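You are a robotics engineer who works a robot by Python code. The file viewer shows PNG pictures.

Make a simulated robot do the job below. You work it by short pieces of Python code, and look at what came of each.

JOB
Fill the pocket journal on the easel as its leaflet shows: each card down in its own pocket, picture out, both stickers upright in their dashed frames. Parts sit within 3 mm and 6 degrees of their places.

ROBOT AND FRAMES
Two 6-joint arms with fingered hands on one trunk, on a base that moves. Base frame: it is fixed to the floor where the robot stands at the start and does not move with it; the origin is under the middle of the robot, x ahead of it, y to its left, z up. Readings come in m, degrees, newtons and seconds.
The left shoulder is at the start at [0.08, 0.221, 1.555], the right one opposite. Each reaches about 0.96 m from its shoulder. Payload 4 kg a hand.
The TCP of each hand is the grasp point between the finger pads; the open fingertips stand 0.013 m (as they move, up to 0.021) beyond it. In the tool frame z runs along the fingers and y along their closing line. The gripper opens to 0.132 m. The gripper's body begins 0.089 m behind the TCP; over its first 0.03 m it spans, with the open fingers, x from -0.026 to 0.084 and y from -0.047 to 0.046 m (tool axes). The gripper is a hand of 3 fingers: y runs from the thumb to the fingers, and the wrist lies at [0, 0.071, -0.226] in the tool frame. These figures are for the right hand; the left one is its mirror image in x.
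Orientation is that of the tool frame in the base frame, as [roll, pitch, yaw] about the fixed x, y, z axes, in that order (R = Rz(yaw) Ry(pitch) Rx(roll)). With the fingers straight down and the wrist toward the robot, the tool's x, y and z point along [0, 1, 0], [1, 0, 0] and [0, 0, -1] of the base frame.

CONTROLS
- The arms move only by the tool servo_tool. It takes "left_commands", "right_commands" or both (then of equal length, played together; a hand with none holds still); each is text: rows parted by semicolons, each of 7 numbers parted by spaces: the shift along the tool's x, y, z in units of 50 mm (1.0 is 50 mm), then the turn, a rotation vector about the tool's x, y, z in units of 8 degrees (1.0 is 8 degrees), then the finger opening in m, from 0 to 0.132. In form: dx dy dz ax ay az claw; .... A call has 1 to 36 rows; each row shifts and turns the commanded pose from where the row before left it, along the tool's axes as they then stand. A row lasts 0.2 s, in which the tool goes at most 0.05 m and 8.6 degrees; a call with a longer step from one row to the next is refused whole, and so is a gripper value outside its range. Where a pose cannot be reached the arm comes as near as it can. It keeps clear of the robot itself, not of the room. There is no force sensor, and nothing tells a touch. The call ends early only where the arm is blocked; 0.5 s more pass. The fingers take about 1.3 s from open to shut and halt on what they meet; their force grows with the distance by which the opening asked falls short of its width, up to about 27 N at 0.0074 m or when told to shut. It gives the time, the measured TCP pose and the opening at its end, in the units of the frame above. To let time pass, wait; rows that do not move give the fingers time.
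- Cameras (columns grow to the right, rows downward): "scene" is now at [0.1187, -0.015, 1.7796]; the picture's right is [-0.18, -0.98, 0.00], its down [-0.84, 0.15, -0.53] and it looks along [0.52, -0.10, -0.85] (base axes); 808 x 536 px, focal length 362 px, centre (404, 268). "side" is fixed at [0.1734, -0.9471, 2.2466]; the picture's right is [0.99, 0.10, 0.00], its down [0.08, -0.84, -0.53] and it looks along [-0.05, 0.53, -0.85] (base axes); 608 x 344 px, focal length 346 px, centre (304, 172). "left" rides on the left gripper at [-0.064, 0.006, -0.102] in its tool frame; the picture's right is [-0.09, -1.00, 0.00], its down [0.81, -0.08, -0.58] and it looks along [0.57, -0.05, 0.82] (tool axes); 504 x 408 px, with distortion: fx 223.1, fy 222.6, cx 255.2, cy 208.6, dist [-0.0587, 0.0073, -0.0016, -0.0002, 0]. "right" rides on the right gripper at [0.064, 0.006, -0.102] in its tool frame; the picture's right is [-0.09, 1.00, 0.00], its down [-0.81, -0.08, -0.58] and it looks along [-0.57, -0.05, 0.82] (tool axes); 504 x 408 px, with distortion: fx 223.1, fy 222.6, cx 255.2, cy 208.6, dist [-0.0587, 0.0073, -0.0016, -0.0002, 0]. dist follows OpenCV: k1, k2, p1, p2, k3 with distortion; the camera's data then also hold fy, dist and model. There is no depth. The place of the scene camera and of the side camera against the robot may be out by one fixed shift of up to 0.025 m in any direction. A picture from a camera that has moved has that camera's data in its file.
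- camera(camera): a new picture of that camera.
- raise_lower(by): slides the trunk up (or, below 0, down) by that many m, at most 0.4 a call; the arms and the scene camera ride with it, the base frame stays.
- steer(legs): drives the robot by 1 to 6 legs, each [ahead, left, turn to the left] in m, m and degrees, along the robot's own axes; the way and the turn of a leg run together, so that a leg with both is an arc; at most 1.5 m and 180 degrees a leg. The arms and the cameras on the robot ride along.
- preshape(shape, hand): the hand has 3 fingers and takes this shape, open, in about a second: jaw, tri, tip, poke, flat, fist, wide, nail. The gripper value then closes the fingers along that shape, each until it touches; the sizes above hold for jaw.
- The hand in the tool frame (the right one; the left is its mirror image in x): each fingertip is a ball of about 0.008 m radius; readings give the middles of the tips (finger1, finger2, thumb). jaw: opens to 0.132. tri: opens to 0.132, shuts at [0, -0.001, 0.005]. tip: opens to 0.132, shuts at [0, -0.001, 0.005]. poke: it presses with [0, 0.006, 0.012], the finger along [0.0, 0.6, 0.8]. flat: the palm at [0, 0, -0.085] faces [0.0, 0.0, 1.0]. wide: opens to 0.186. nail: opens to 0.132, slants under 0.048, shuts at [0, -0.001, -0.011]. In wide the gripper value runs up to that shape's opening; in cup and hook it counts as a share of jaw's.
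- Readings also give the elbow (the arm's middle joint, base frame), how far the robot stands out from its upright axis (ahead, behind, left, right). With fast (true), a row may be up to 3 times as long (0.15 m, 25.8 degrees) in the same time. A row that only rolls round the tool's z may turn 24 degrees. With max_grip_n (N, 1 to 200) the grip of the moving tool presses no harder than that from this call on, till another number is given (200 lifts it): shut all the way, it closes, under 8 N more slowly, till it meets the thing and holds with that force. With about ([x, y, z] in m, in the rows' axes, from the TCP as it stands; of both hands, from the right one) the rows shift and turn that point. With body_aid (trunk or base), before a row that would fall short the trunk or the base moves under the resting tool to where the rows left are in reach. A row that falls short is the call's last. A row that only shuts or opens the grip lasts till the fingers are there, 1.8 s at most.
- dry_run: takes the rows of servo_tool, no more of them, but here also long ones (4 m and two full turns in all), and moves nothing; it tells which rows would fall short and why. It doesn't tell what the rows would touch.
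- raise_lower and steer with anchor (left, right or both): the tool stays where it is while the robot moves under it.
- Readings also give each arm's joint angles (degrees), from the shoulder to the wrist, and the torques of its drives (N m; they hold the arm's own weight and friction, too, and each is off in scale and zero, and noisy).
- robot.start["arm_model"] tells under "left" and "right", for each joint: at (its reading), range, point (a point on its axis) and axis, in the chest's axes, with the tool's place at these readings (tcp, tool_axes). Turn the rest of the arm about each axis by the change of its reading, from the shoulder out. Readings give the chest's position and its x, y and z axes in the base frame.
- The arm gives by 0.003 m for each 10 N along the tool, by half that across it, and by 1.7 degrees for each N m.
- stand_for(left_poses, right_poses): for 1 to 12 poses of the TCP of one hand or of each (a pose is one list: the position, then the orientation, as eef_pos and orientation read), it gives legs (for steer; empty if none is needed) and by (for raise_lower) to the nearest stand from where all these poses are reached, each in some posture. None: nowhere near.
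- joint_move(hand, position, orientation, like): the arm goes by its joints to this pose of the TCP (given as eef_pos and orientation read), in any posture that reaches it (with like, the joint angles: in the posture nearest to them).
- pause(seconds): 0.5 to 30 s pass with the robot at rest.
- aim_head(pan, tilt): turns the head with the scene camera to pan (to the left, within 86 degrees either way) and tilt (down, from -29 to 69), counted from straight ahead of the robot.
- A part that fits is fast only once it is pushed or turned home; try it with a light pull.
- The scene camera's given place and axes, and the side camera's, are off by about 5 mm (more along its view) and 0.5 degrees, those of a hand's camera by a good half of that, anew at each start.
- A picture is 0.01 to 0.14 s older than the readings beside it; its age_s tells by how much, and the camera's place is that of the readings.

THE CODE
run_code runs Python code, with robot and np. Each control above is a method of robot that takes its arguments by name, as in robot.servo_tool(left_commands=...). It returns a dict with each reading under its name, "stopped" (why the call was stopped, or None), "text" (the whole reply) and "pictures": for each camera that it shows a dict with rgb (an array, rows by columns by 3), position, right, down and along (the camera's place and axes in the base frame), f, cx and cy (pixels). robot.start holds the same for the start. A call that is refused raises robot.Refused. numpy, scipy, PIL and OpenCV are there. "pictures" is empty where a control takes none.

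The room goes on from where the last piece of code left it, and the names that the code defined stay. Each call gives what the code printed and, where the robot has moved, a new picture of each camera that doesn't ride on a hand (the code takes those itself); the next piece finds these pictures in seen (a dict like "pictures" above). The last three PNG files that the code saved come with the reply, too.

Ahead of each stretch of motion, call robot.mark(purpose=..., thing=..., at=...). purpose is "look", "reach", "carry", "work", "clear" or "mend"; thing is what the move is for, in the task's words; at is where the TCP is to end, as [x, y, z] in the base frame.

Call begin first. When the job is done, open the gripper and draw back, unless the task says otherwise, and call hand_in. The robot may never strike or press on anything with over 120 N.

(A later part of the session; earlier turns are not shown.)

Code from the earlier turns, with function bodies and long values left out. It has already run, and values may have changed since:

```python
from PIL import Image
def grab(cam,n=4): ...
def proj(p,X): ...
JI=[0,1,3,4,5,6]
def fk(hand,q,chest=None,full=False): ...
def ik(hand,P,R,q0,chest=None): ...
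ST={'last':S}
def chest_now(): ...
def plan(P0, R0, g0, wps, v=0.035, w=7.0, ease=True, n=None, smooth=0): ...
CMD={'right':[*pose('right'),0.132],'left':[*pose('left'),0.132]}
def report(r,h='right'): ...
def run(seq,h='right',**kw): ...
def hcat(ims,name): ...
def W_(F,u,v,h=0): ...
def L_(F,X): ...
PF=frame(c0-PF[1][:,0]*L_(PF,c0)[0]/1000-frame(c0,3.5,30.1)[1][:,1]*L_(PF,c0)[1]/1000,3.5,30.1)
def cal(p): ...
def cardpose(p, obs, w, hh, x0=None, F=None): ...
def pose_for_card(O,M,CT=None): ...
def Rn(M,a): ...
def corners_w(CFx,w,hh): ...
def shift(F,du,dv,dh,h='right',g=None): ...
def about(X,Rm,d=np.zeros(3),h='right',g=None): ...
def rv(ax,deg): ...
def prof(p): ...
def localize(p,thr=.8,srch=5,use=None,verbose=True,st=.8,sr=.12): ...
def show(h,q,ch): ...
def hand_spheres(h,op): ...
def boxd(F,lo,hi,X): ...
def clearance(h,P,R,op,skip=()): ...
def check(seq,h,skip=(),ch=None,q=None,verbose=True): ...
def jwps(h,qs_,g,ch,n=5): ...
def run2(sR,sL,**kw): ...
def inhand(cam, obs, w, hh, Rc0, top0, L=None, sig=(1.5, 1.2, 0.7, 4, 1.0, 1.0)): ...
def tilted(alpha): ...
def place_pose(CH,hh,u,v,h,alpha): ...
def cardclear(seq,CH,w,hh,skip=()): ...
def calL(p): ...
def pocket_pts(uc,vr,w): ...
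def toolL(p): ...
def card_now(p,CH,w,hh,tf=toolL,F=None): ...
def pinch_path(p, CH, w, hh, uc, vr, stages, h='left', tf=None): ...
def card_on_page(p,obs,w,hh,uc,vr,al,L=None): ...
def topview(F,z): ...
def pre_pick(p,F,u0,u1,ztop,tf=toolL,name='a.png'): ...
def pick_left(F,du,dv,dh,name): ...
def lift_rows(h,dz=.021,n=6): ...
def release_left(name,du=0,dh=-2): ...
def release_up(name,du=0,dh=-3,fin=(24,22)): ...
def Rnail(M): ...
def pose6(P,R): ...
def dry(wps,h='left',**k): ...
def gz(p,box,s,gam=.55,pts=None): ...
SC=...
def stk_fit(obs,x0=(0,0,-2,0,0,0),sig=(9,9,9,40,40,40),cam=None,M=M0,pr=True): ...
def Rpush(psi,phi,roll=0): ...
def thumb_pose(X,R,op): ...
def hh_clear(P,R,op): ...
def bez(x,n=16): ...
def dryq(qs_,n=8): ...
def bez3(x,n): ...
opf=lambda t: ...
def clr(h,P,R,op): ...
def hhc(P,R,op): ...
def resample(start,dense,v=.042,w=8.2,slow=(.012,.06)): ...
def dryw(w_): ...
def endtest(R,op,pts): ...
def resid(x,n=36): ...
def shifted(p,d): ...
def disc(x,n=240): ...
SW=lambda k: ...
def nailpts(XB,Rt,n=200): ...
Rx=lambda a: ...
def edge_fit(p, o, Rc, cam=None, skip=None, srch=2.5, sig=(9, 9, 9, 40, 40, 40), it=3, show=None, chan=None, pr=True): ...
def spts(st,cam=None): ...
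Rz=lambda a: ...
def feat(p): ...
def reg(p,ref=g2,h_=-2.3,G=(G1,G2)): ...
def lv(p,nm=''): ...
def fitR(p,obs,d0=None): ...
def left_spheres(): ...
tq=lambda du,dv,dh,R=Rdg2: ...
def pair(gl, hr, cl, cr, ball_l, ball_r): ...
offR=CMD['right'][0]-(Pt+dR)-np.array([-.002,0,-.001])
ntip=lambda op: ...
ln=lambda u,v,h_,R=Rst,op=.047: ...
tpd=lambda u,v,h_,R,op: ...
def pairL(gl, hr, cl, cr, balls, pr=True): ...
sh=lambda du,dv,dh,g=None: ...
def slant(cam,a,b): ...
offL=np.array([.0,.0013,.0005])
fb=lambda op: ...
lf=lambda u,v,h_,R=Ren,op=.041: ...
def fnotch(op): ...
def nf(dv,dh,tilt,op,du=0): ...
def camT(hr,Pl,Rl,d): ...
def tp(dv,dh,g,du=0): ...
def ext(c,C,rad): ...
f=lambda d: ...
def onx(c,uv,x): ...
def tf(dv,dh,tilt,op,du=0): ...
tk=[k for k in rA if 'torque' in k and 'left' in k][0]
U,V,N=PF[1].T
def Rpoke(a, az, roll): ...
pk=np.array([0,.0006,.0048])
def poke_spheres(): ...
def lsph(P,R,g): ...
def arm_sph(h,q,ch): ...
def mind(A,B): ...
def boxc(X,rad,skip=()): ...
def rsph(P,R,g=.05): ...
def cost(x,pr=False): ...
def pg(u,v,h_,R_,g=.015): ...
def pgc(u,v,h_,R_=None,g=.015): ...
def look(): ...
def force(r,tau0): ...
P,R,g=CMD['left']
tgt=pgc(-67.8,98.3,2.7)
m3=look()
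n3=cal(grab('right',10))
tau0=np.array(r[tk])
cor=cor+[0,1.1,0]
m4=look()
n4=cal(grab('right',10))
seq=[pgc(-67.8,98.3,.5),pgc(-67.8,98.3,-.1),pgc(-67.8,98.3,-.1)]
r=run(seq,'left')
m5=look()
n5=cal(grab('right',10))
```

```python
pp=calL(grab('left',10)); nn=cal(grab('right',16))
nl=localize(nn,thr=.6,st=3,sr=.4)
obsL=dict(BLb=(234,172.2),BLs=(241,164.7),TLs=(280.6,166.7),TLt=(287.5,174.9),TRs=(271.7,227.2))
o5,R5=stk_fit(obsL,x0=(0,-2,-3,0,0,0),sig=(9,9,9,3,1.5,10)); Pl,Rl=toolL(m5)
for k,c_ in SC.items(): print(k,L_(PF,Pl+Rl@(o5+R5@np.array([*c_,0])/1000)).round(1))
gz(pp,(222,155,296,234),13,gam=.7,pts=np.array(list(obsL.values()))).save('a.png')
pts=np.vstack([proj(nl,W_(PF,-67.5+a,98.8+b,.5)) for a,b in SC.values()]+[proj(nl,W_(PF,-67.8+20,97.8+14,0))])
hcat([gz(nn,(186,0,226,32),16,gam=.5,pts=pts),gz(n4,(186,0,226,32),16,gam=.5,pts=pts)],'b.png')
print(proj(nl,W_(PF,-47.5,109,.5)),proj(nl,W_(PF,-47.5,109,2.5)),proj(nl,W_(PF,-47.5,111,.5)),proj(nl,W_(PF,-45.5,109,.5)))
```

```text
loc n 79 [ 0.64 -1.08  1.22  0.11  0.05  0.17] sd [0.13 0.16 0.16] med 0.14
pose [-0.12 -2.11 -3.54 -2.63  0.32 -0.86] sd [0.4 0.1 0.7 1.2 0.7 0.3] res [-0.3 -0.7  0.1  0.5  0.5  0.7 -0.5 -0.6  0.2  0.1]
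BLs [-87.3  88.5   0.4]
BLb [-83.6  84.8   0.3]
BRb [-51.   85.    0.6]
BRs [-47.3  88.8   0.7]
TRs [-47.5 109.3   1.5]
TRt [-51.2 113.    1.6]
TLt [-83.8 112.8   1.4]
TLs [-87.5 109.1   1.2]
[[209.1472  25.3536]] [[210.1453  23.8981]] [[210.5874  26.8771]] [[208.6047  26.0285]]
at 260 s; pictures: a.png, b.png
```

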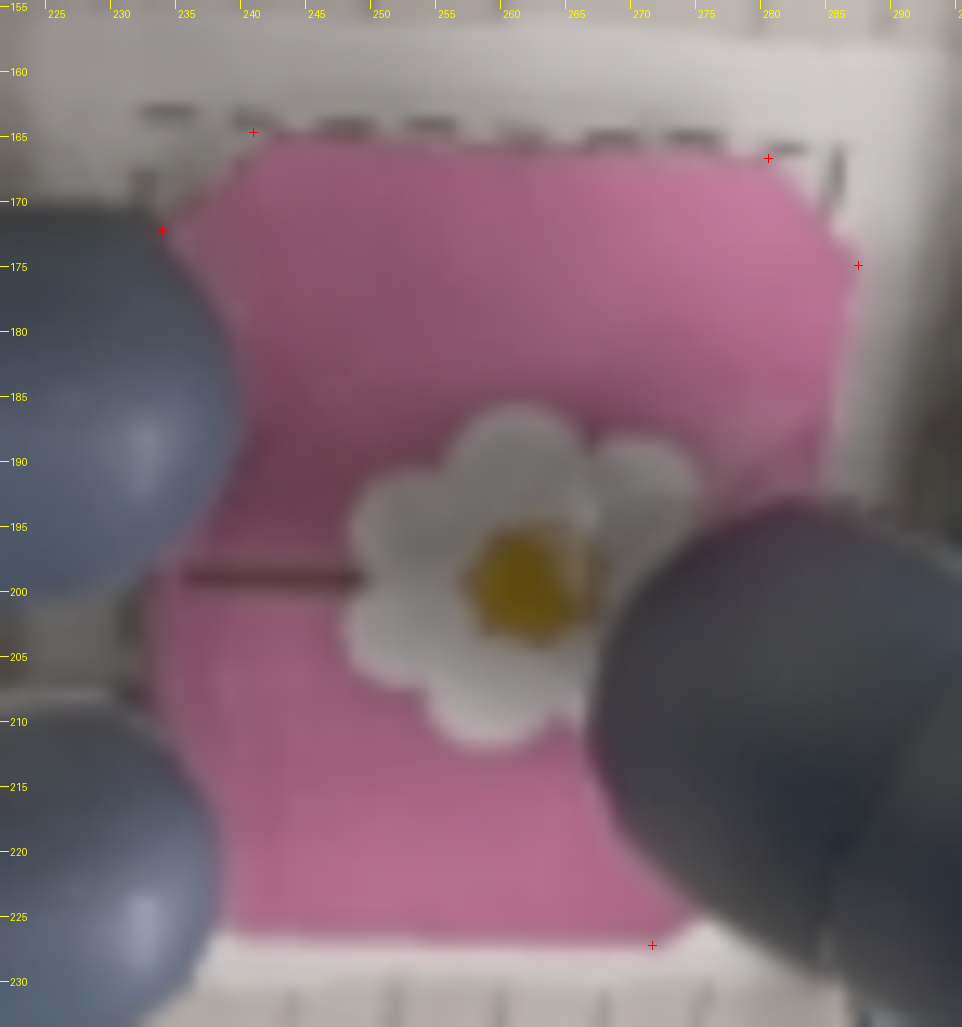

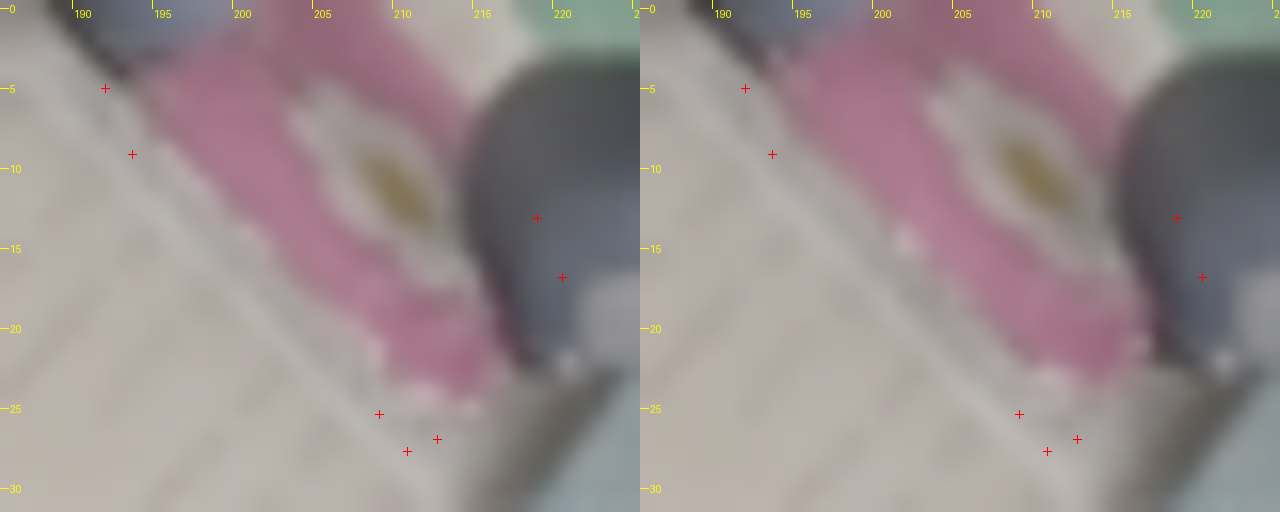

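```python
robot.mark(purpose='work',thing='pink flower sticker',at=[float(x) for x in pgc(-67.8,98.8,-.1)[0]])
seq=[pgc(-67.8,98.8,-.1,g=.0205),pgc(-67.8,99.2,-.1,g=.0205),pgc(-67.8,99.2,-.1,g=.0205)]
r=run(seq,'left',max_grip_n=6); print(r[tk],r['left_fingertips'],'F on hand (PF)',(force(r,tau0)@PF[1]).round(1))
m6=look(); n6=cal(grab('right',12))
hcat([gz(m6,(205,150,305,240),7,gam=.7),gz(m5,(205,150,305,240),7,gam=.7)],'a.png'); hcat([gz(n6,(186,0,226,32),16,gam=.5,pts=pts),gz(nn,(186,0,226,32),16,gam=.5,pts=pts)],'b.png')
```

```text
t 261.3 stopped None left P [ 0.682  -0.257   0.9489] err mm [-0.6 -0.8  0.4] rot err [-0.02  0.49  0.14] grip 0.0212 q [-70.6, 19.4, 0.0, 54.4, -108.8, -79.1, -70.4] chest [0.2091, -0.0425, 1.455]
[-1.79, 12.94, -0.72, 5.91, -0.18, 0.02, 0.17] [[-0.0118, 0.0183, -0.0113], [0.0123, 0.0187, -0.0111], [-0.0001, -0.019, -0.0116]] F on hand (PF) [-0.7  1.3  4.1]
loc n 44 [-1.55  0.86  0.07 -0.16 -0.18 -0.18] sd [0.06 0.08 0.11] med 0.14
grip point in PF [-67.59 100.23   1.66] rot [2.12 0.14 0.14]
at 261 s; pictures: scene, side, a.png, b.png
```

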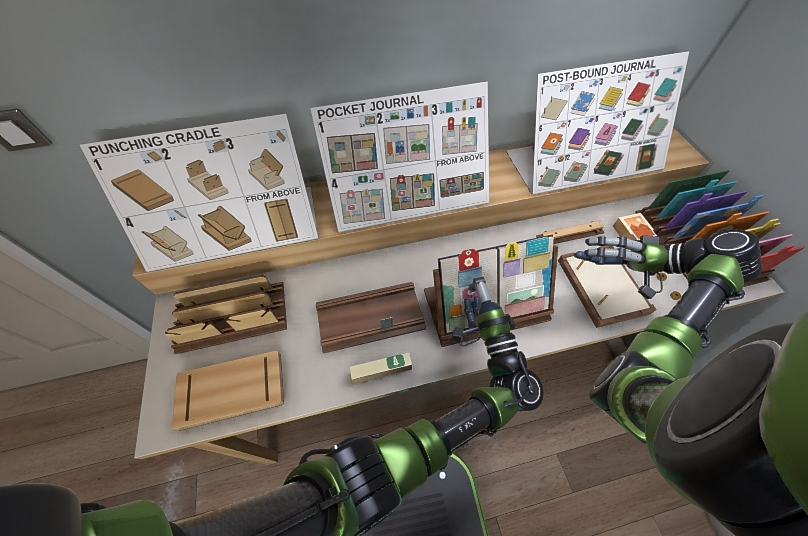

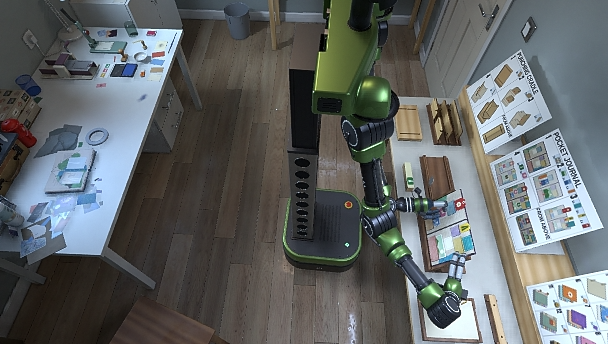

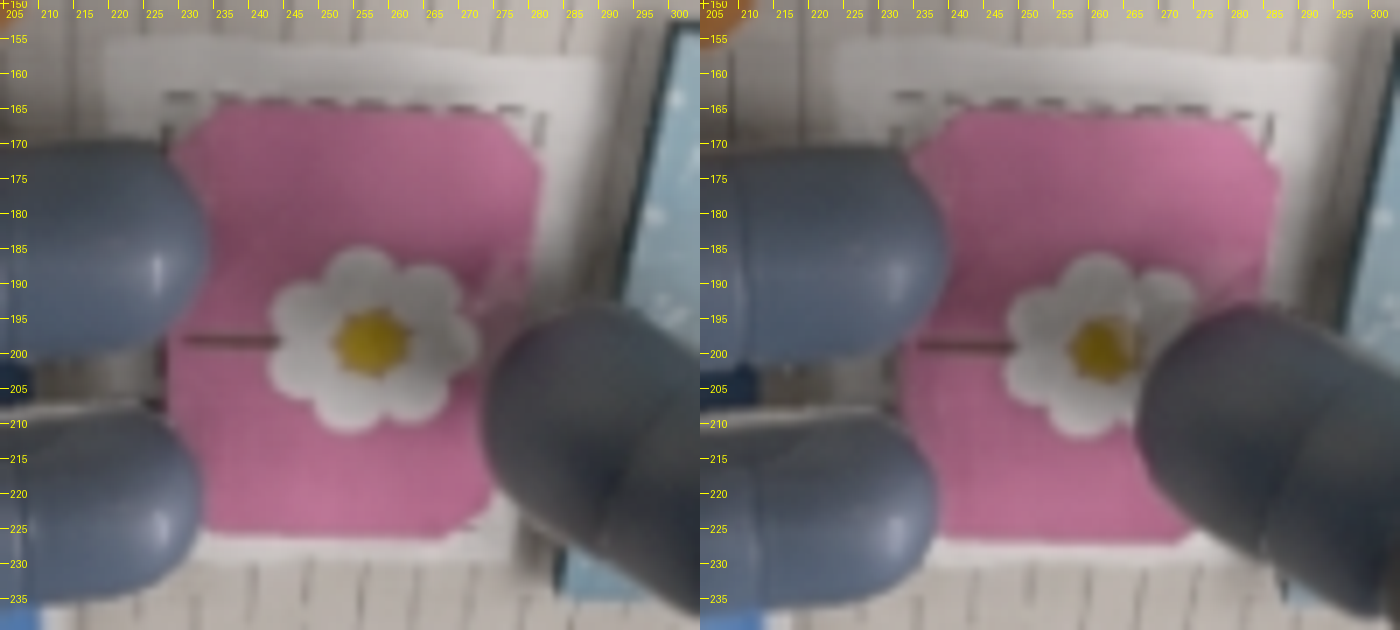

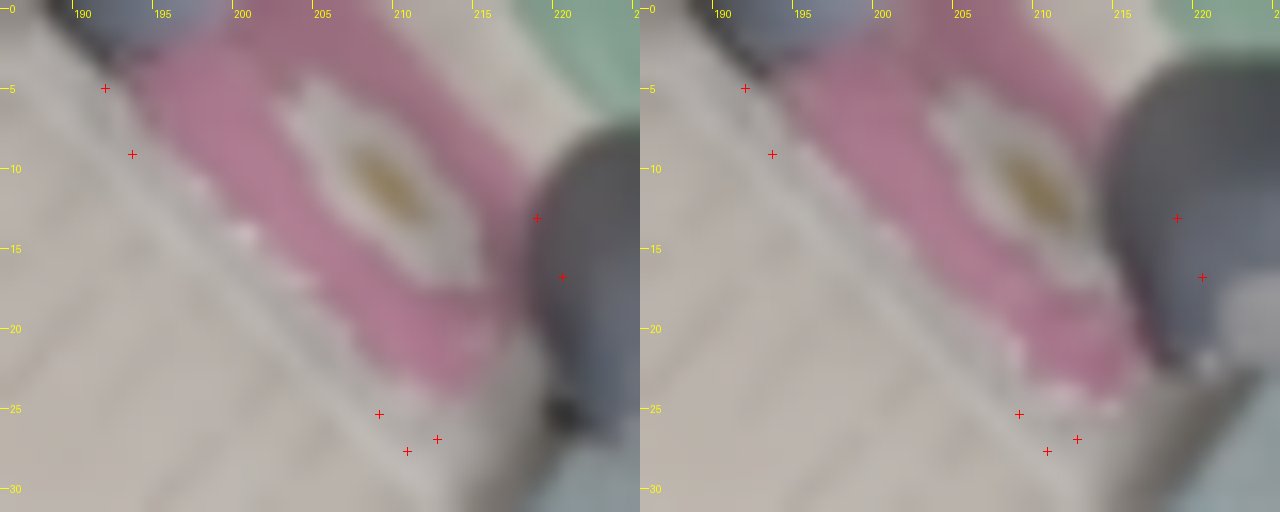

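```python
seq=[pgc(-67.8,98.2,.3,g=.0205),pgc(-67.8,97.2,.4,g=.0205),pgc(-67.8,96.2,.4,g=.0205),pgc(-67.8,96.2,.4,g=.0205)]
r=run(seq,'left'); print(r[tk],r['left_fingertips'],'F on hand (PF)',(force(r,tau0)@PF[1]).round(1))
m7=look(); n7=cal(grab('right',12))
hcat([gz(m7,(205,150,305,240),7,gam=.7),gz(m6,(205,150,305,240),7,gam=.7)],'a.png'); hcat([gz(n7,(186,0,226,32),16,gam=.5,pts=pts),gz(n6,(186,0,226,32),16,gam=.5,pts=pts)],'b.png')
```

```text
t 262.5 stopped None left P [ 0.6801 -0.2585  0.9465] err mm [-0.5 -2.2  0.4] rot err [-0.21  0.28  0.24] grip 0.0195 q [-70.9, 19.5, 0.0, 53.9, -108.9, -79.5, -69.9] chest [0.2093, -0.0425, 1.455]
[-2.63, 11.66, -0.71, 5.4, 0.26, 0.07, 0.04] [[-0.0113, 0.0188, -0.0106], [0.0114, 0.0167, -0.0113], [-0.0001, -0.019, -0.0116]] F on hand (PF) [-0.2  3.6  2.9]
loc n 58 [-1.79  1.55 -0.64 -0.15 -0.13 -0.19] sd [0.06 0.08 0.11] med 0.14
grip point in PF [-67.64  97.63   2.47] rot [2.19 0.02 0.33]
at 263 s; pictures: scene, side, a.png, b.png
```

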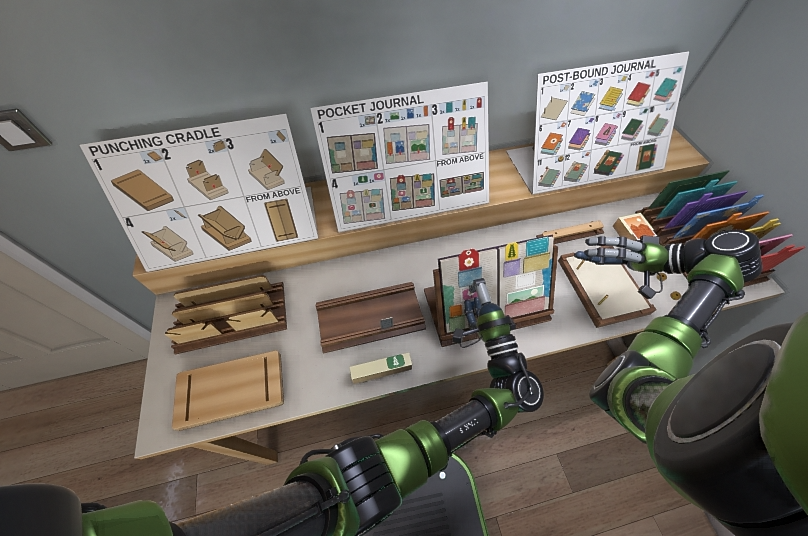

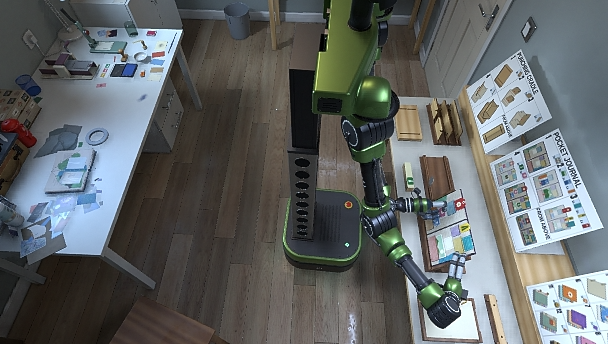

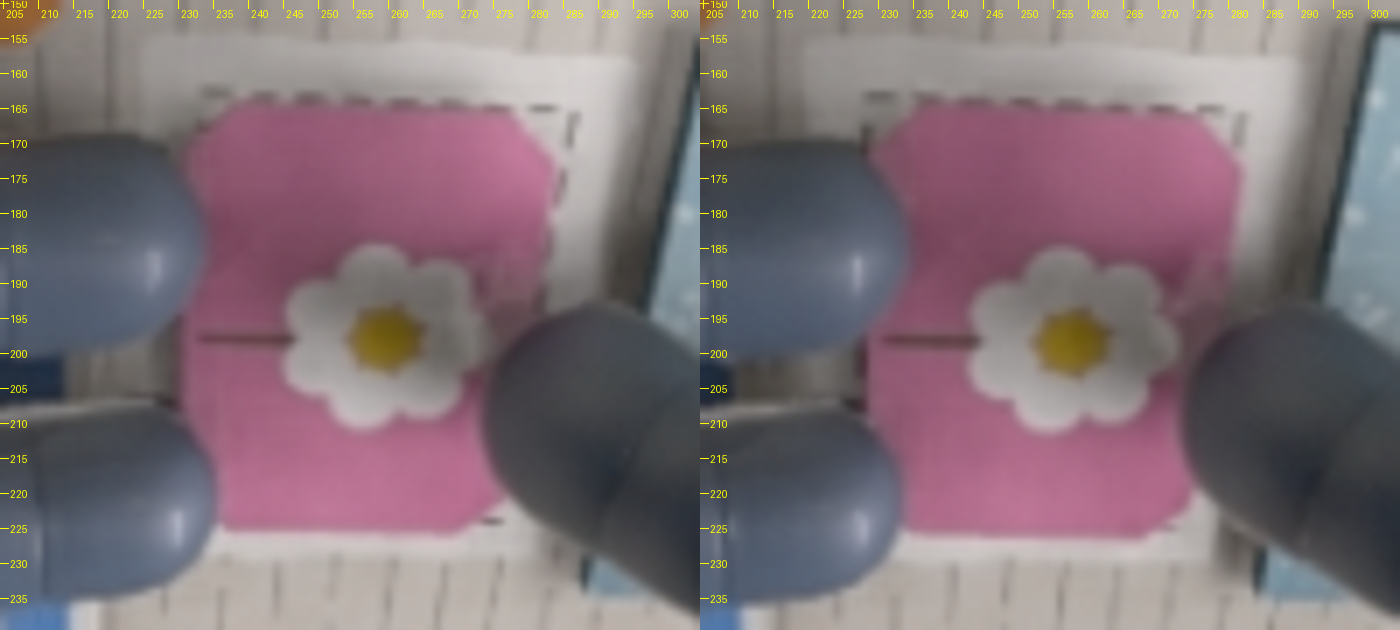

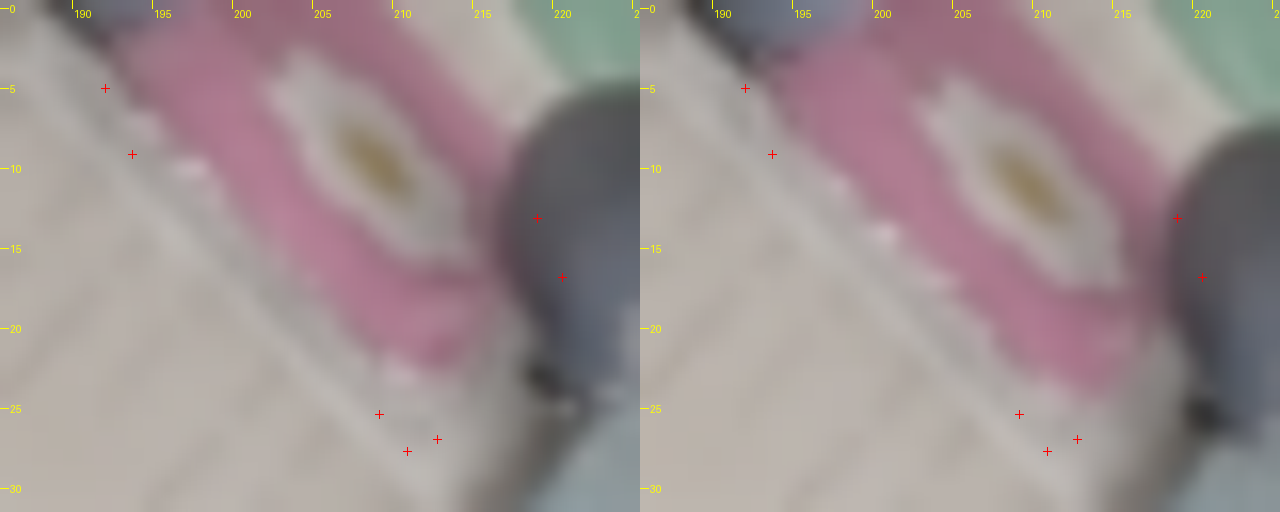

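```python
seq=[pgc(-67.8,96.2,.7,g=.0168),pgc(-67.8,96.2,.7,g=.013),pgc(-67.8,96.2,.7,g=.013)]
r=run(seq,'left',max_grip_n=4); print(r[tk],r['left_fingertips'],'F on hand (PF)',(force(r,tau0)@PF[1]).round(1))
m8=look(); n8=cal(grab('right',12))
hcat([gz(m8,(205,150,305,240),7,gam=.7),gz(m7,(205,150,305,240),7,gam=.7)],'a.png'); hcat([gz(n8,(186,0,226,32),16,gam=.5,pts=pts),gz(n7,(186,0,226,32),16,gam=.5,pts=pts)],'b.png')
```

```text
t 263.8 stopped None left P [ 0.6796 -0.2577  0.9457] err mm [-0.8 -1.4 -0.6] rot err [-0.1   0.19  0.04] grip 0.0167 q [-70.9, 19.6, 0.0, 53.7, -109.0, -79.5, -69.8] chest [0.2104, -0.044, 1.4537]
[-2.92, 13.4, -0.73, 7.18, -0.7, -0.3, 0.07] [[-0.0117, 0.0166, -0.0111], [0.0117, 0.0148, -0.0113], [0.0, -0.0167, -0.0125]] F on hand (PF) [ 0.2  0.4 -0.2]
loc n 41 [-0.74  0.03  0.07 -0.21 -0.08 -0.28] sd [0.08 0.08 0.13] med 0.14
grip point in PF [-67.69  96.85   1.53] rot [2.18 0.11 0.14]
at 264 s; pictures: scene, side, a.png, b.png
```

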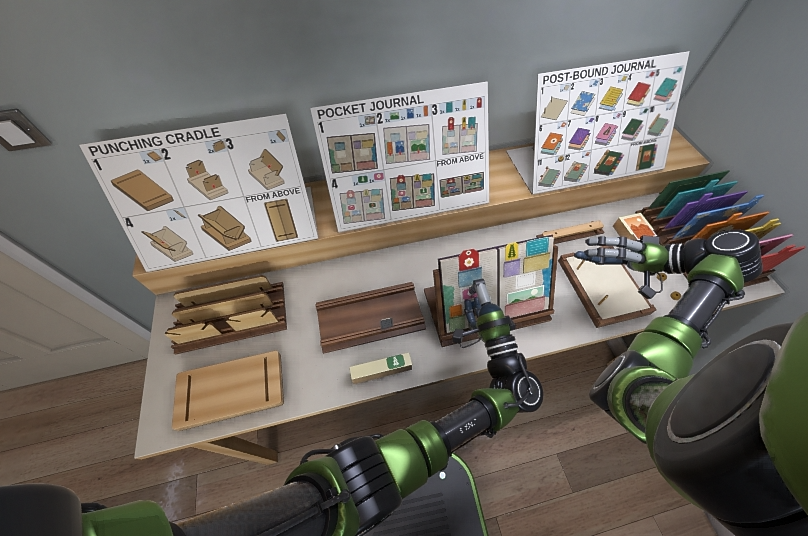

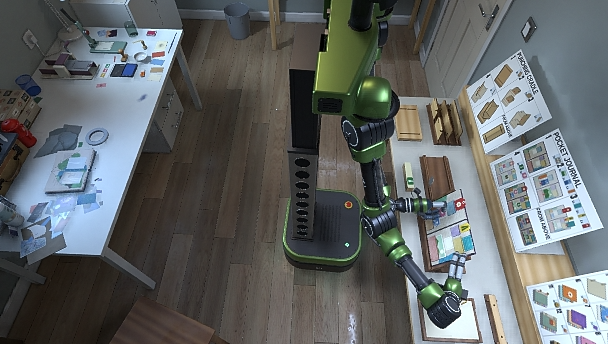

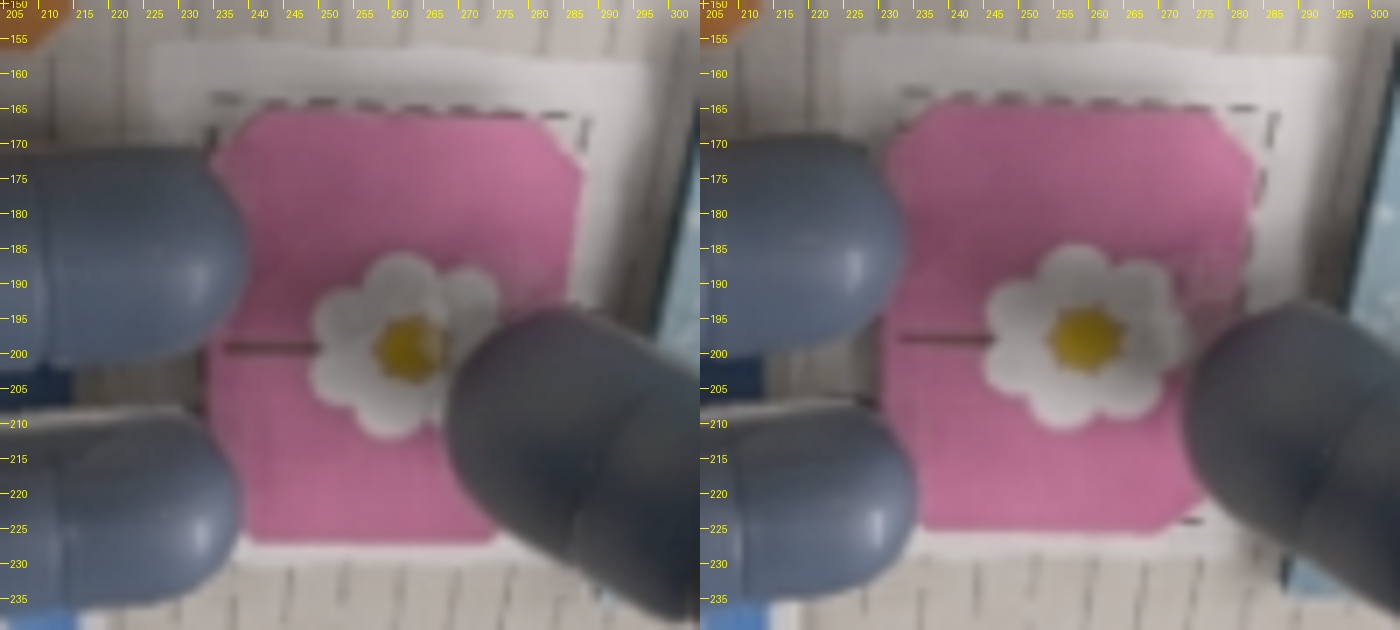

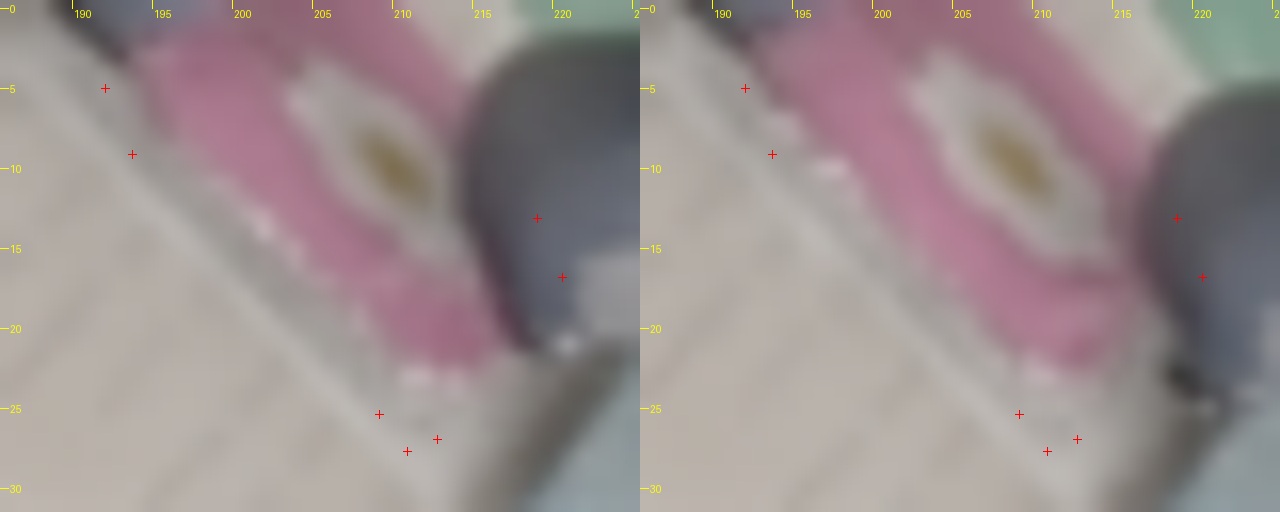

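```python
robot.mark(purpose='reach',thing='pink flower sticker',at=[float(x) for x in W_(PF,-55,100,10)])
r=robot.preshape(shape='poke',hand='right'); ST['last']=r; report(r,'right'); report(r,'left'); print(r['right_fingertips'],r['left_fingertips'])
n9=cal(grab('right',4)); Image.fromarray(n9['rgb']).resize((1008,816),Image.BICUBIC).save('a.png')
sc=robot.camera(camera='scene')['pictures']['scene']; gz(sc,(560,200,740,330),5,gam=.7).save('b.png')
sd=robot.camera(camera='side')['pictures']['side']; gz(sd,(360,170,490,340),6,gam=.7).save('c.png')
```

```text
t 265.4 stopped None right P [ 0.6803 -0.4963  1.0484] err mm [ 1.2 -4.6  0.1] rot err [-0.03  0.09 -0.02] grip 0.0 q [56.5, 20.9, 0.0, 77.8, 50.2, -107.6, -123.9] chest [0.2104, -0.044, 1.4537]
t 265.4 stopped None left P [ 0.6796 -0.2578  0.9458] err mm [-0.8 -1.5 -0.5] rot err [-0.1   0.19  0.04] grip 0.0167 q [-70.9, 19.6, 0.0, 53.7, -109.0, -79.5, -69.8] chest [0.2104, -0.044, 1.4537]
[[0.0115, 0.0133, -0.02], [-0.0123, 0.0133, -0.0206], [-0.0001, 0.0253, -0.0116]] [[-0.0122, 0.016, -0.0109], [0.0117, 0.0148, -0.0113], [0.0, -0.0167, -0.0125]]
at 265 s; pictures: scene, side, a.png, b.png, c.png
```

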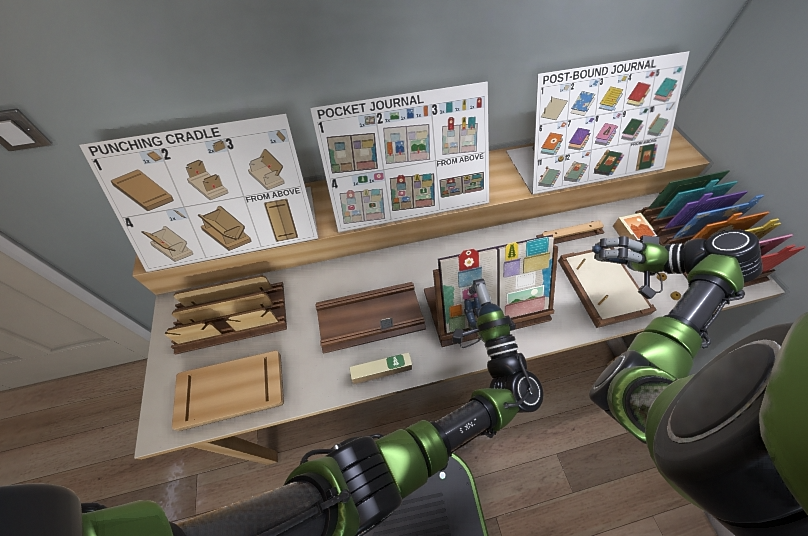

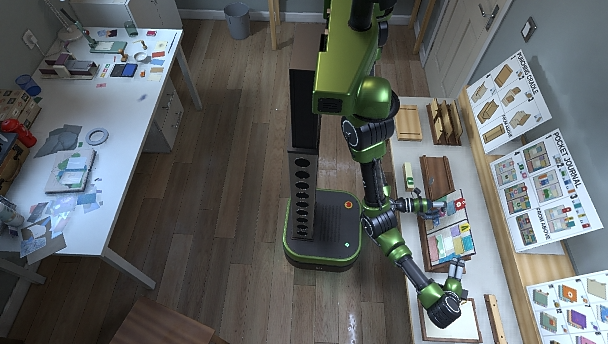

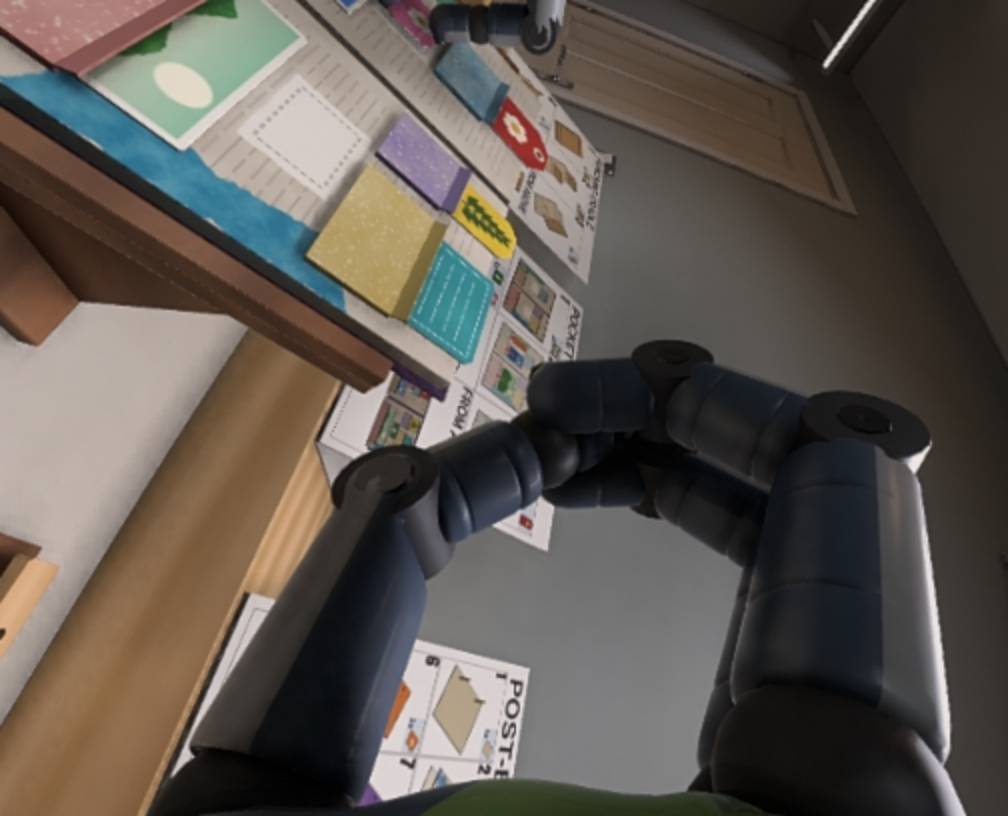

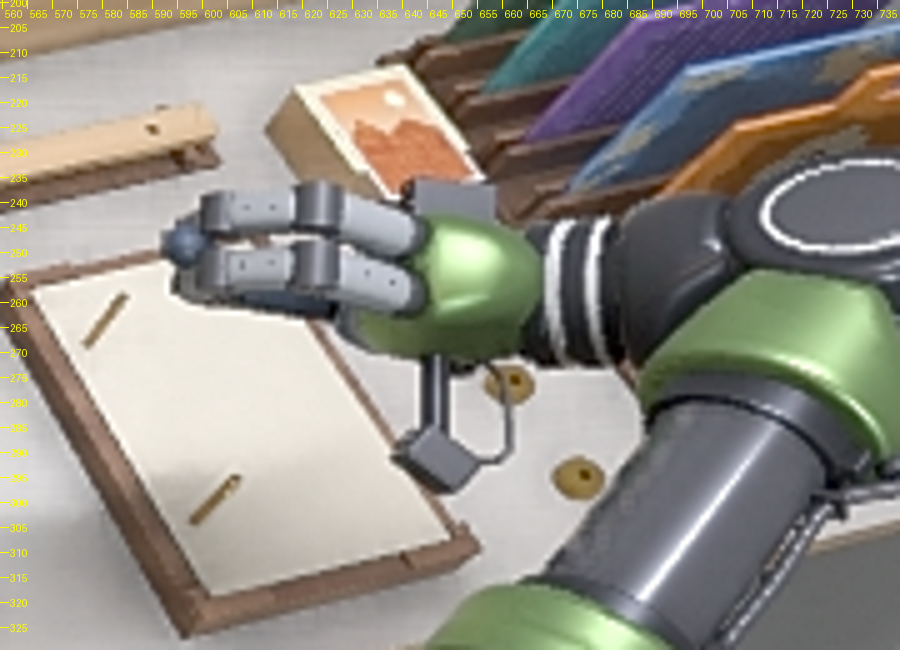

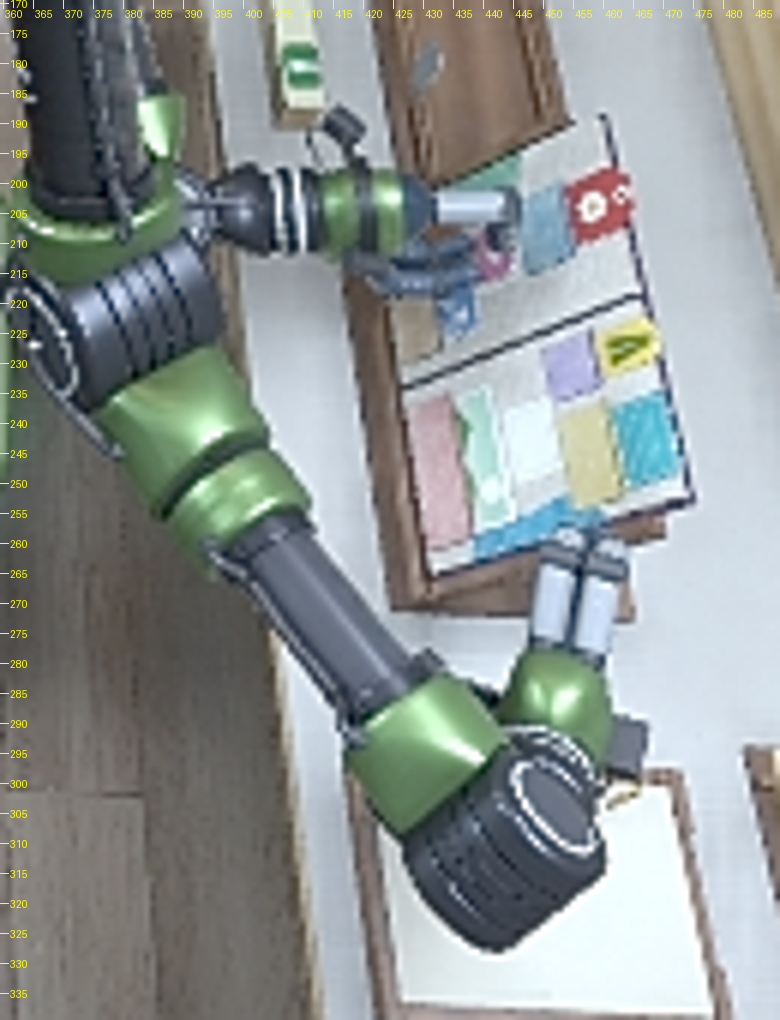

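```python
print(r['text'][:2500])
```

```text
clock: 265.4
left_eef_pos: [0.6796, -0.2578, 0.9458]
left_orientation: [-115.3, 0.5, -86.6]
left_grip_width: 0.0167
left_shape: nail
left_fingertips: [[-0.0122, 0.016, -0.0109], [0.0117, 0.0148, -0.0113], [0.0, -0.0167, -0.0125]]
left_joint angles: [-70.9, 19.6, 0.0, 53.7, -109.0, -79.5, -69.8]
left_joint torques: [-2.72, 13.49, -0.6, 7.18, -0.66, -0.25, 0.08]
left_elbow: [0.3391, 0.0308, 1.1149]
right_eef_pos: [0.6803, -0.4963, 1.0484]
right_orientation: [94.6, 22.4, 160.2]
right_grip_width: 0.0
right_shape: poke
right_fingertips: [[0.0115, 0.0133, -0.02], [-0.0123, 0.0133, -0.0206], [-0.0001, 0.0253, -0.0116]]
right_joint angles: [56.5, 20.9, 0.0, 77.8, 50.2, -107.6, -123.9]
right_joint torques: [-2.12, 13.53, -0.19, 4.3, 0.67, -0.23, 0.17]
right_elbow: [0.3812, -0.3997, 1.1154]
trunk travel left (down, up): [-0.707, 0.133]
robot x, y, heading: [0.2046, -0.0402, 0.3]
stands out: [0.482, 0.29, 0.309, 0.717]
chest position: [0.2104, -0.044, 1.4537]
chest axes: [[1.0, 0.0018, -0.0015], [-0.0018, 1.0, 0.0021], [0.0015, -0.0021, 1.0]]
head pan, tilt: [-10.3, 58.0]
at 265 s; pictures: none, as the robot has not moved
```

```python
def poke_spheres():
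    S_=[((0,.0006,.0048),.009),((0,-.008,-.007),.0092),((0,-.016,-.018),.01),((0,-.026,-.034),.0105),((0,-.035,-.05),.011),((0,-.036,-.075),.012)]
    for s in(-1,1): S_+=[((s*.012,.0133,-.02),.0085),((s*.012,.036,-.022),.0095),((s*.012,.047,-.032),.01),((s*.012,.057,-.046),.012),((s*.014,.04,-.08),.013)]
    S_+=[((0,-.018,-.112),.03),((0,.018,-.112),.03),((0,0,-.14),.042),((0,.035,-.183),.045),((0,.071,-.226),.06),((.068,.006,-.106),.02),((.04,.006,-.115),.012)]
    return np.array([s[0] for s in S_]),np.array([s[1] for s in S_])
ch=chest_now(); qR=np.array(r['right_joint angles']); qL=np.array(r['left_joint angles'])
PLn,RLn,_=pgc(-67.8,99.5,.7); PLn=PLn-offL+N*.001
LS=lsph(PLn,RLn,.0205); LA=arm_sph('left',qL,ch)
c,rad=poke_spheres(); res=[]
for a in (40,45,50,55,60):
  for az in (-15,0,15,30):
    for roll in (-45,-20,0,20,120,135,150,165,180,195):
        R_=Rpoke(a,az,roll); P_=W_(PF,-67.8+12,101,11)-R_@pk; X=P_+c@R_.T
        h0=mind((X[:5],rad[:5]),LS); h1=mind((X[5:],rad[5:]),LS); b=boxc(X[2:],rad[2:])
        if h0[0]<0 or h1[0]<3 or b[0]<4: continue
        q,e=ik('right',P_,R_,qR if roll>60 else [38,-10,0,95,98,-87,97],ch)
        if e>1: continue
        RA=arm_sph('right',q,ch)
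        print(a,az,roll,q.round(),float(h0[0]),h0[1:],float(h1[0]),h1[1:],b,'arms',mind(RA,LS)[0],mind(RA,LA)[0],'dN',(R_@[0,.6,.8]@PF[1]).round(2))
```

```text
40 0 -20 [ 40. -12.   0.  92. 108. -90.  80.] 2.8 (0, 11) 4.1 (2, 14) (5.5, 'blueIn', 10) arms -4.2 1.2 dN [-0.36 -0.56 -0.74]
40 15 -20 [ 38. -10.   0.  96.  97. -95.  79.] 2.3 (1, 0) 14.4 (1, 11) (7.0, 'jtop', 10) arms 3.8 10.1 dN [-0.2  -0.64 -0.74]
40 15 0 [ 38. -13.   0. 100.  98. -82.  94.] 2.6 (1, 0) 9.1 (2, 14) (12.8, 'blueIn', 10) arms 4.2 10.2 dN [-0.34 -0.71 -0.61]
40 30 0 [ 36. -11.   0. 104.  88. -88.  92.] 0.0 (1, 0) 17.8 (2, 14) (13.8, 'jtop', 9) arms 11.0 17.9 dN [-0.15 -0.78 -0.61]
40 30 20 [ 35. -15.   0. 108.  86. -74. 108.] 0.8 (1, 0) 10.7 (3, 16) (10.8, 'uppk', 0) arms 13.5 20.9 dN [-0.3  -0.82 -0.48]
45 15 0 [ 38. -10.   0.  96.  98. -87.  97.] 2.8 (0, 11) 10.7 (2, 14) (10.5, 'blueIn', 10) arms 2.8 9.1 dN [-0.39 -0.73 -0.57]
45 15 20 [ 38. -14.   0. 101.  95. -74. 114.] 2.8 (0, 11) 4.1 (4, 16) (9.1, 'uppk', 0) arms 5.6 11.7 dN [-0.54 -0.73 -0.42]
45 30 0 [ 36.  -8.   0. 101.  89. -92.  96.] 0.1 (1, 0) 18.5 (1, 11) (11.6, 'jtop', 9) arms 12.1 19.2 dN [-0.19 -0.8  -0.57]
45 30 20 [ 35. -12.   0. 105.  85. -79. 112.] 0.9 (1, 0) 14.3 (3, 16) (9.1, 'uppk', 0) arms 12.0 18.9 dN [-0.33 -0.84 -0.42]
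50 0 0 [ 40. -10.   0.  88. 109. -86. 100.] 2.8 (0, 11) 3.4 (3, 15) (8.0, 'blueIn', 10) arms -5.9 -0.4 dN [-0.61 -0.6  -0.51]
50 15 0 [ 38.  -7.   0.  93.  99. -90. 100.] 2.8 (0, 11) 12.3 (2, 14) (6.1, 'uppk', 19) arms 4.5 11.0 dN [-0.44 -0.74 -0.51]
50 15 20 [ 38. -11.   0.  98.  95. -78. 117.] 2.8 (0, 11) 9.1 (3, 16) (7.3, 'uppk', 0) arms 3.7 10.0 dN [-0.57 -0.74 -0.36]
50 30 20 [ 35.  -9.   0. 102.  85. -83. 115.] 0.9 (1, 0) 18.1 (3, 16) (7.3, 'uppk', 0) arms 12.5 19.6 dN [-0.36 -0.86 -0.36]
55 0 150 [ 32.  -6.   0. 105.  34. -97. -93.] 1.3 (1, 11) 8.4 (8, 2) (7.3, 'jtop', 0) arms 19.3 26.2 dN [-0.83  0.52 -0.21]
60 0 150 [ 33.  -4.   0. 101.  36. -99. -96.] 1.1 (1, 11) 11.4 (8, 2) (5.2, 'page', 0) arms 15.2 22.3 dN [-0.84  0.52 -0.14]
60 0 165 [  33.   -1.    0.   98.   36. -108.  -85.] 0.5 (1, 11) 10.6 (7, 1) (4.0, 'uppk', 4) arms 14.6 22.1 dN [-0.77  0.58 -0.27]
at 265 s; pictures: none, as the robot has not moved
```

```python
out=[]
for op in (.07,.1,.13):
  c,rad=hand_spheres('right',op); tb_=np.array([0,-op/2-.009,.004])
  for a in (35,40,45,50,55):
    for az in (-30,-15,0,15):
      for roll in (135,150,165,180,195):
        R_=Rpoke(a,az,roll); P_=W_(PF,-67.8+12,101,10.5)-R_@tb_; X=P_+c@R_.T
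        h0=mind((X[:2],rad[:2]),LS); h1=mind((X[2:],rad[2:]),LS); b=boxc(X[1:],rad[1:])
        if h0[0]<0 or h1[0]<8 or b[0]<6: continue
        q,e=ik('right',P_,R_,qR,ch)
        if e>1 or q[1]<-20 or abs(q[5])>111: continue
        RA=arm_sph('right',q,ch); out.append((min(h1[0],mind(RA,LS)[0],1.5*b[0]),op,a,az,roll,q.round(),float(h0[0]),float(h1[0]),h1[1:],b,float(mind(RA,LS)[0])))
for o_ in sorted(out,key=lambda t:-t[0])[:16]: print(o_[1:])
```

```text
(0.13, 35, -15, 180, array([  32.,   -6.,    0.,  113.,   43., -109.,  -39.]), 2.7, 32.4, (0, 17), (19.7, 'jtop', 0), 32.2)
(0.13, 50, -15, 165, array([  34.,   -4.,    0.,  109.,   45., -109.,  -63.]), 2.7, 22.9, (15, 19), (16.0, 'jtop', 0), 28.7)
(0.13, 50, -30, 165, array([  39.,   -6.,    0.,  103.,   56., -106.,  -59.]), 2.7, 22.5, (15, 19), (16.0, 'jtop', 0), 25.2)
(0.13, 55, -30, 165, array([  40.,   -4.,    0.,   99.,   58., -108.,  -64.]), 2.7, 27.4, (15, 19), (14.4, 'jtop', 0), 22.4)
(0.13, 55, -15, 165, array([  35.,   -2.,    0.,  105.,   48., -111.,  -67.]), 2.7, 28.4, (15, 19), (14.4, 'jtop', 0), 27.0)
(0.13, 45, -30, 180, array([  39.,   -3.,    0.,   99.,   59., -110.,  -45.]), 2.7, 31.1, (0, 11), (13.4, 'yellowIn', 3), 22.9)
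(0.13, 40, -30, 180, array([  38.,   -5.,    0.,  104.,   56., -108.,  -40.]), 2.7, 31.9, (0, 11), (13.0, 'yellowIn', 3), 25.6)
(0.13, 35, -30, 180, array([  37.,   -7.,    0.,  108.,   54., -106.,  -35.]), 2.7, 30.4, (0, 16), (12.7, 'yellowIn', 3), 29.6)
(0.13, 45, -30, 165, array([  38.,   -8.,    0.,  108.,   53., -104.,  -54.]), 2.7, 18.9, (15, 19), (17.5, 'jtop', 0), 29.6)
(0.13, 45, -15, 165, array([  33.,   -6.,    0.,  113.,   43., -107.,  -59.]), 2.7, 18.6, (15, 19), (17.5, 'jtop', 0), 32.1)
(0.1, 55, -15, 165, array([  35.,   -3.,    0.,  103.,   47., -109.,  -69.]), 2.7, 17.8, (15, 19), (13.4, 'page', 0), 23.4)
(0.13, 45, 0, 165, array([  26.,   -5.,    0.,  117.,   31., -109.,  -63.]), 2.7, 17.4, (15, 19), (17.5, 'jtop', 0), 34.5)
(0.13, 40, -30, 165, array([  37.,  -10.,    0.,  112.,   50., -102.,  -50.]), 2.7, 16.8, (15, 19), (18.9, 'jtop', 0), 32.4)
(0.13, 35, -30, 165, array([  35.,  -12.,    0.,  115.,   47., -100.,  -44.]), 2.7, 16.5, (15, 19), (20.1, 'jtop', 0), 34.9)
(0.1, 55, -30, 165, array([  39.,   -4.,    0.,   98.,   58., -107.,  -65.]), 2.7, 16.3, (15, 19), (13.4, 'page', 0), 19.0)
(0.13, 40, -15, 165, array([  31.,   -8.,    0.,  116.,   40., -104.,  -54.]), 2.7, 15.9, (15, 19), (18.9, 'jtop', 0), 37.0)
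at 265 s; pictures: none, as the robot has not moved
```

```python
opW=.13; tbW=np.array([0,-opW/2-.009,.004]); RW=Rpoke(39,-18,175)
def pw(u,v,h_,R_=None): R_=RW if R_ is None else R_; return (W_(PF,u,v,h_)-R_@tbW+offR,R_,opW)
Pr,Rr,_=CMD['right']; print('open here',clearance('right',Pr,Rr,.132))
c,rad=hand_spheres('right',opW)
def chk2(seq,q0):
    out=[]
    for P_,R_,g_ in seq:
        q0,e=ik('right',P_-offR,R_,q0,ch); X=P_-offR+c@R_.T; RA=arm_sph('right',q0,ch)
        out.append((mind((X,rad),LS)[0],mind(RA,LS)[0],boxc(X,rad)[0],round(e,1),q0[1].round(),q0[5].round()))
    print(np.array(out).T.round().astype(int)); return q0
stand=pw(-67.8+12+26,101,10.5+22)
qS,e=ik('right',stand[0],stand[1],qR,ch); print(qS.round(),e)
best=None
for j1 in (44,50,56):
  for j2 in (-4,2,8):
    for j4 in (100,108,116):
        qM=np.array([j1,j2,0,j4,47,-108,-80.]); w_=jwps('right',[qR,qM,qS],opW,ch,6)
        cmin=min(clearance('right',*a_)[0] for a_ in w_[:-1]); L=sum(np.linalg.norm(a_[0]-b_[0]) for a_,b_ in zip(w_[:-1],w_[1:]))
        sc=min(cmin,20)-L*100
        if best is None or sc>best[0]: best=(sc,qM,cmin,L)
print(best); qM=best[1]
P0f,_=fk('right',qR,ch); dP=Pr-P0f
wR=[(a_[0]+dP*max(0,1-(i+1)/5),a_[1],opW) for i,a_ in enumerate(jwps('right',[qR,qM,qS],opW,ch,5))]; wR[-1]=stand
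sR=plan(Pr,Rr,opW,wR,v=.028,w=7,smooth=2); print(len(sR)); chk2(sR,qR)
fin=plan(*stand,[pw(-67.8+12+4,101,17),pw(-67.8+12,101,10.5)],v=.008,n=6); chk2(fin,qS)
```

```text
open here (18.9, 'rightkit', 0)
[  38.   -6.    0.  113.   46. -113.  -48.] 4.0636378332812484e-13
(np.float64(-4.831481310427545), array([  56.,    2.,    0.,  116.,   47., -108.,  -80.]), 18.0, np.float64(0.22831481310427545))
13
[[ 197  196  196  194  176  156  140  120   94   68   48   33   24]
 [  86   77   67   59   55   56   56   54   51   48   46   42   40]
 [  22   18   17   23   32   35   34   30   25   22   22   24   24]
 [   0    0    0    0    0    0    0    0    0    0    0    0    0]
 [  20   18   14   11    7    2    1    0   -2   -3   -4   -5   -5]
 [-107 -108 -108 -108 -108 -106 -108 -110 -111 -112 -113 -114 -113]]
[[  21   16   10    6    3    3]
 [  39   38   36   34   32   31]
 [  22   18   14    9    4    2]
 [   0    0    0    0    0    0]
 [  -5   -6   -6   -6   -6   -6]
 [-113 -112 -111 -110 -109 -108]]
at 265 s; pictures: none, as the robot has not moved
```

```python
RW=Rpoke(39,-22,171); stand=pw(-67.8+12+26,101,10.5+22); qS,e=ik('right',stand[0],stand[1],qR,ch); print(qS.round(),e)
wR=[(a_[0]+dP*max(0,1-(i+1)/5),a_[1],opW) for i,a_ in enumerate(jwps('right',[qR,qM,qS],opW,ch,5))]; wR[-1]=stand
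sR=plan(Pr,Rr,opW,wR,v=.026,w=7,smooth=2); chk2(sR,qR)
fin=plan(*stand,[pw(-67.8+12+4,101,17),pw(-67.8+12,101,10.5)],v=.008,n=6); chk2(fin,qS)
r=robot.preshape(shape='jaw',hand='right'); ST['last']=r; print(r['right_fingertips'],r['right_grip_width'])
CMD['right'][2]=opW
t=dryw(sR+fin); print(t)
```

```text
[  39.   -7.    0.  114.   47. -111.  -49.] 7.590271423507749e-13
[[ 197  196  196  196  181  162  146  129  110   85   62   45   32   24]
 [  86   78   68   60   55   55   57   56   53   51   50   45   42   41]
 [  22   19   17   21   31   34   36   32   28   24   22   22   24   24]
 [   0    0    0    0    0    0    0    0    0    0    0    0    0    0]
 [  20   18   15   11    8    4    1    0   -2   -3   -4   -5   -6   -7]
 [-107 -108 -108 -108 -108 -107 -107 -109 -109 -110 -111 -111 -112 -111]]
[[  21   16   10    6    3    3]
 [  40   39   37   36   34   33]
 [  22   18   14    9    4    2]
 [   0    0    0    0    0    0]
 [  -7   -7   -7   -8   -8   -7]
 [-111 -110 -109 -107 -106 -106]]
[[0.0126, 0.0688, 0.0057], [-0.0116, 0.0695, 0.006], [0.0, -0.0683, 0.0067]] 0.1293
every row is in reach
at 266 s; pictures: scene, side
```

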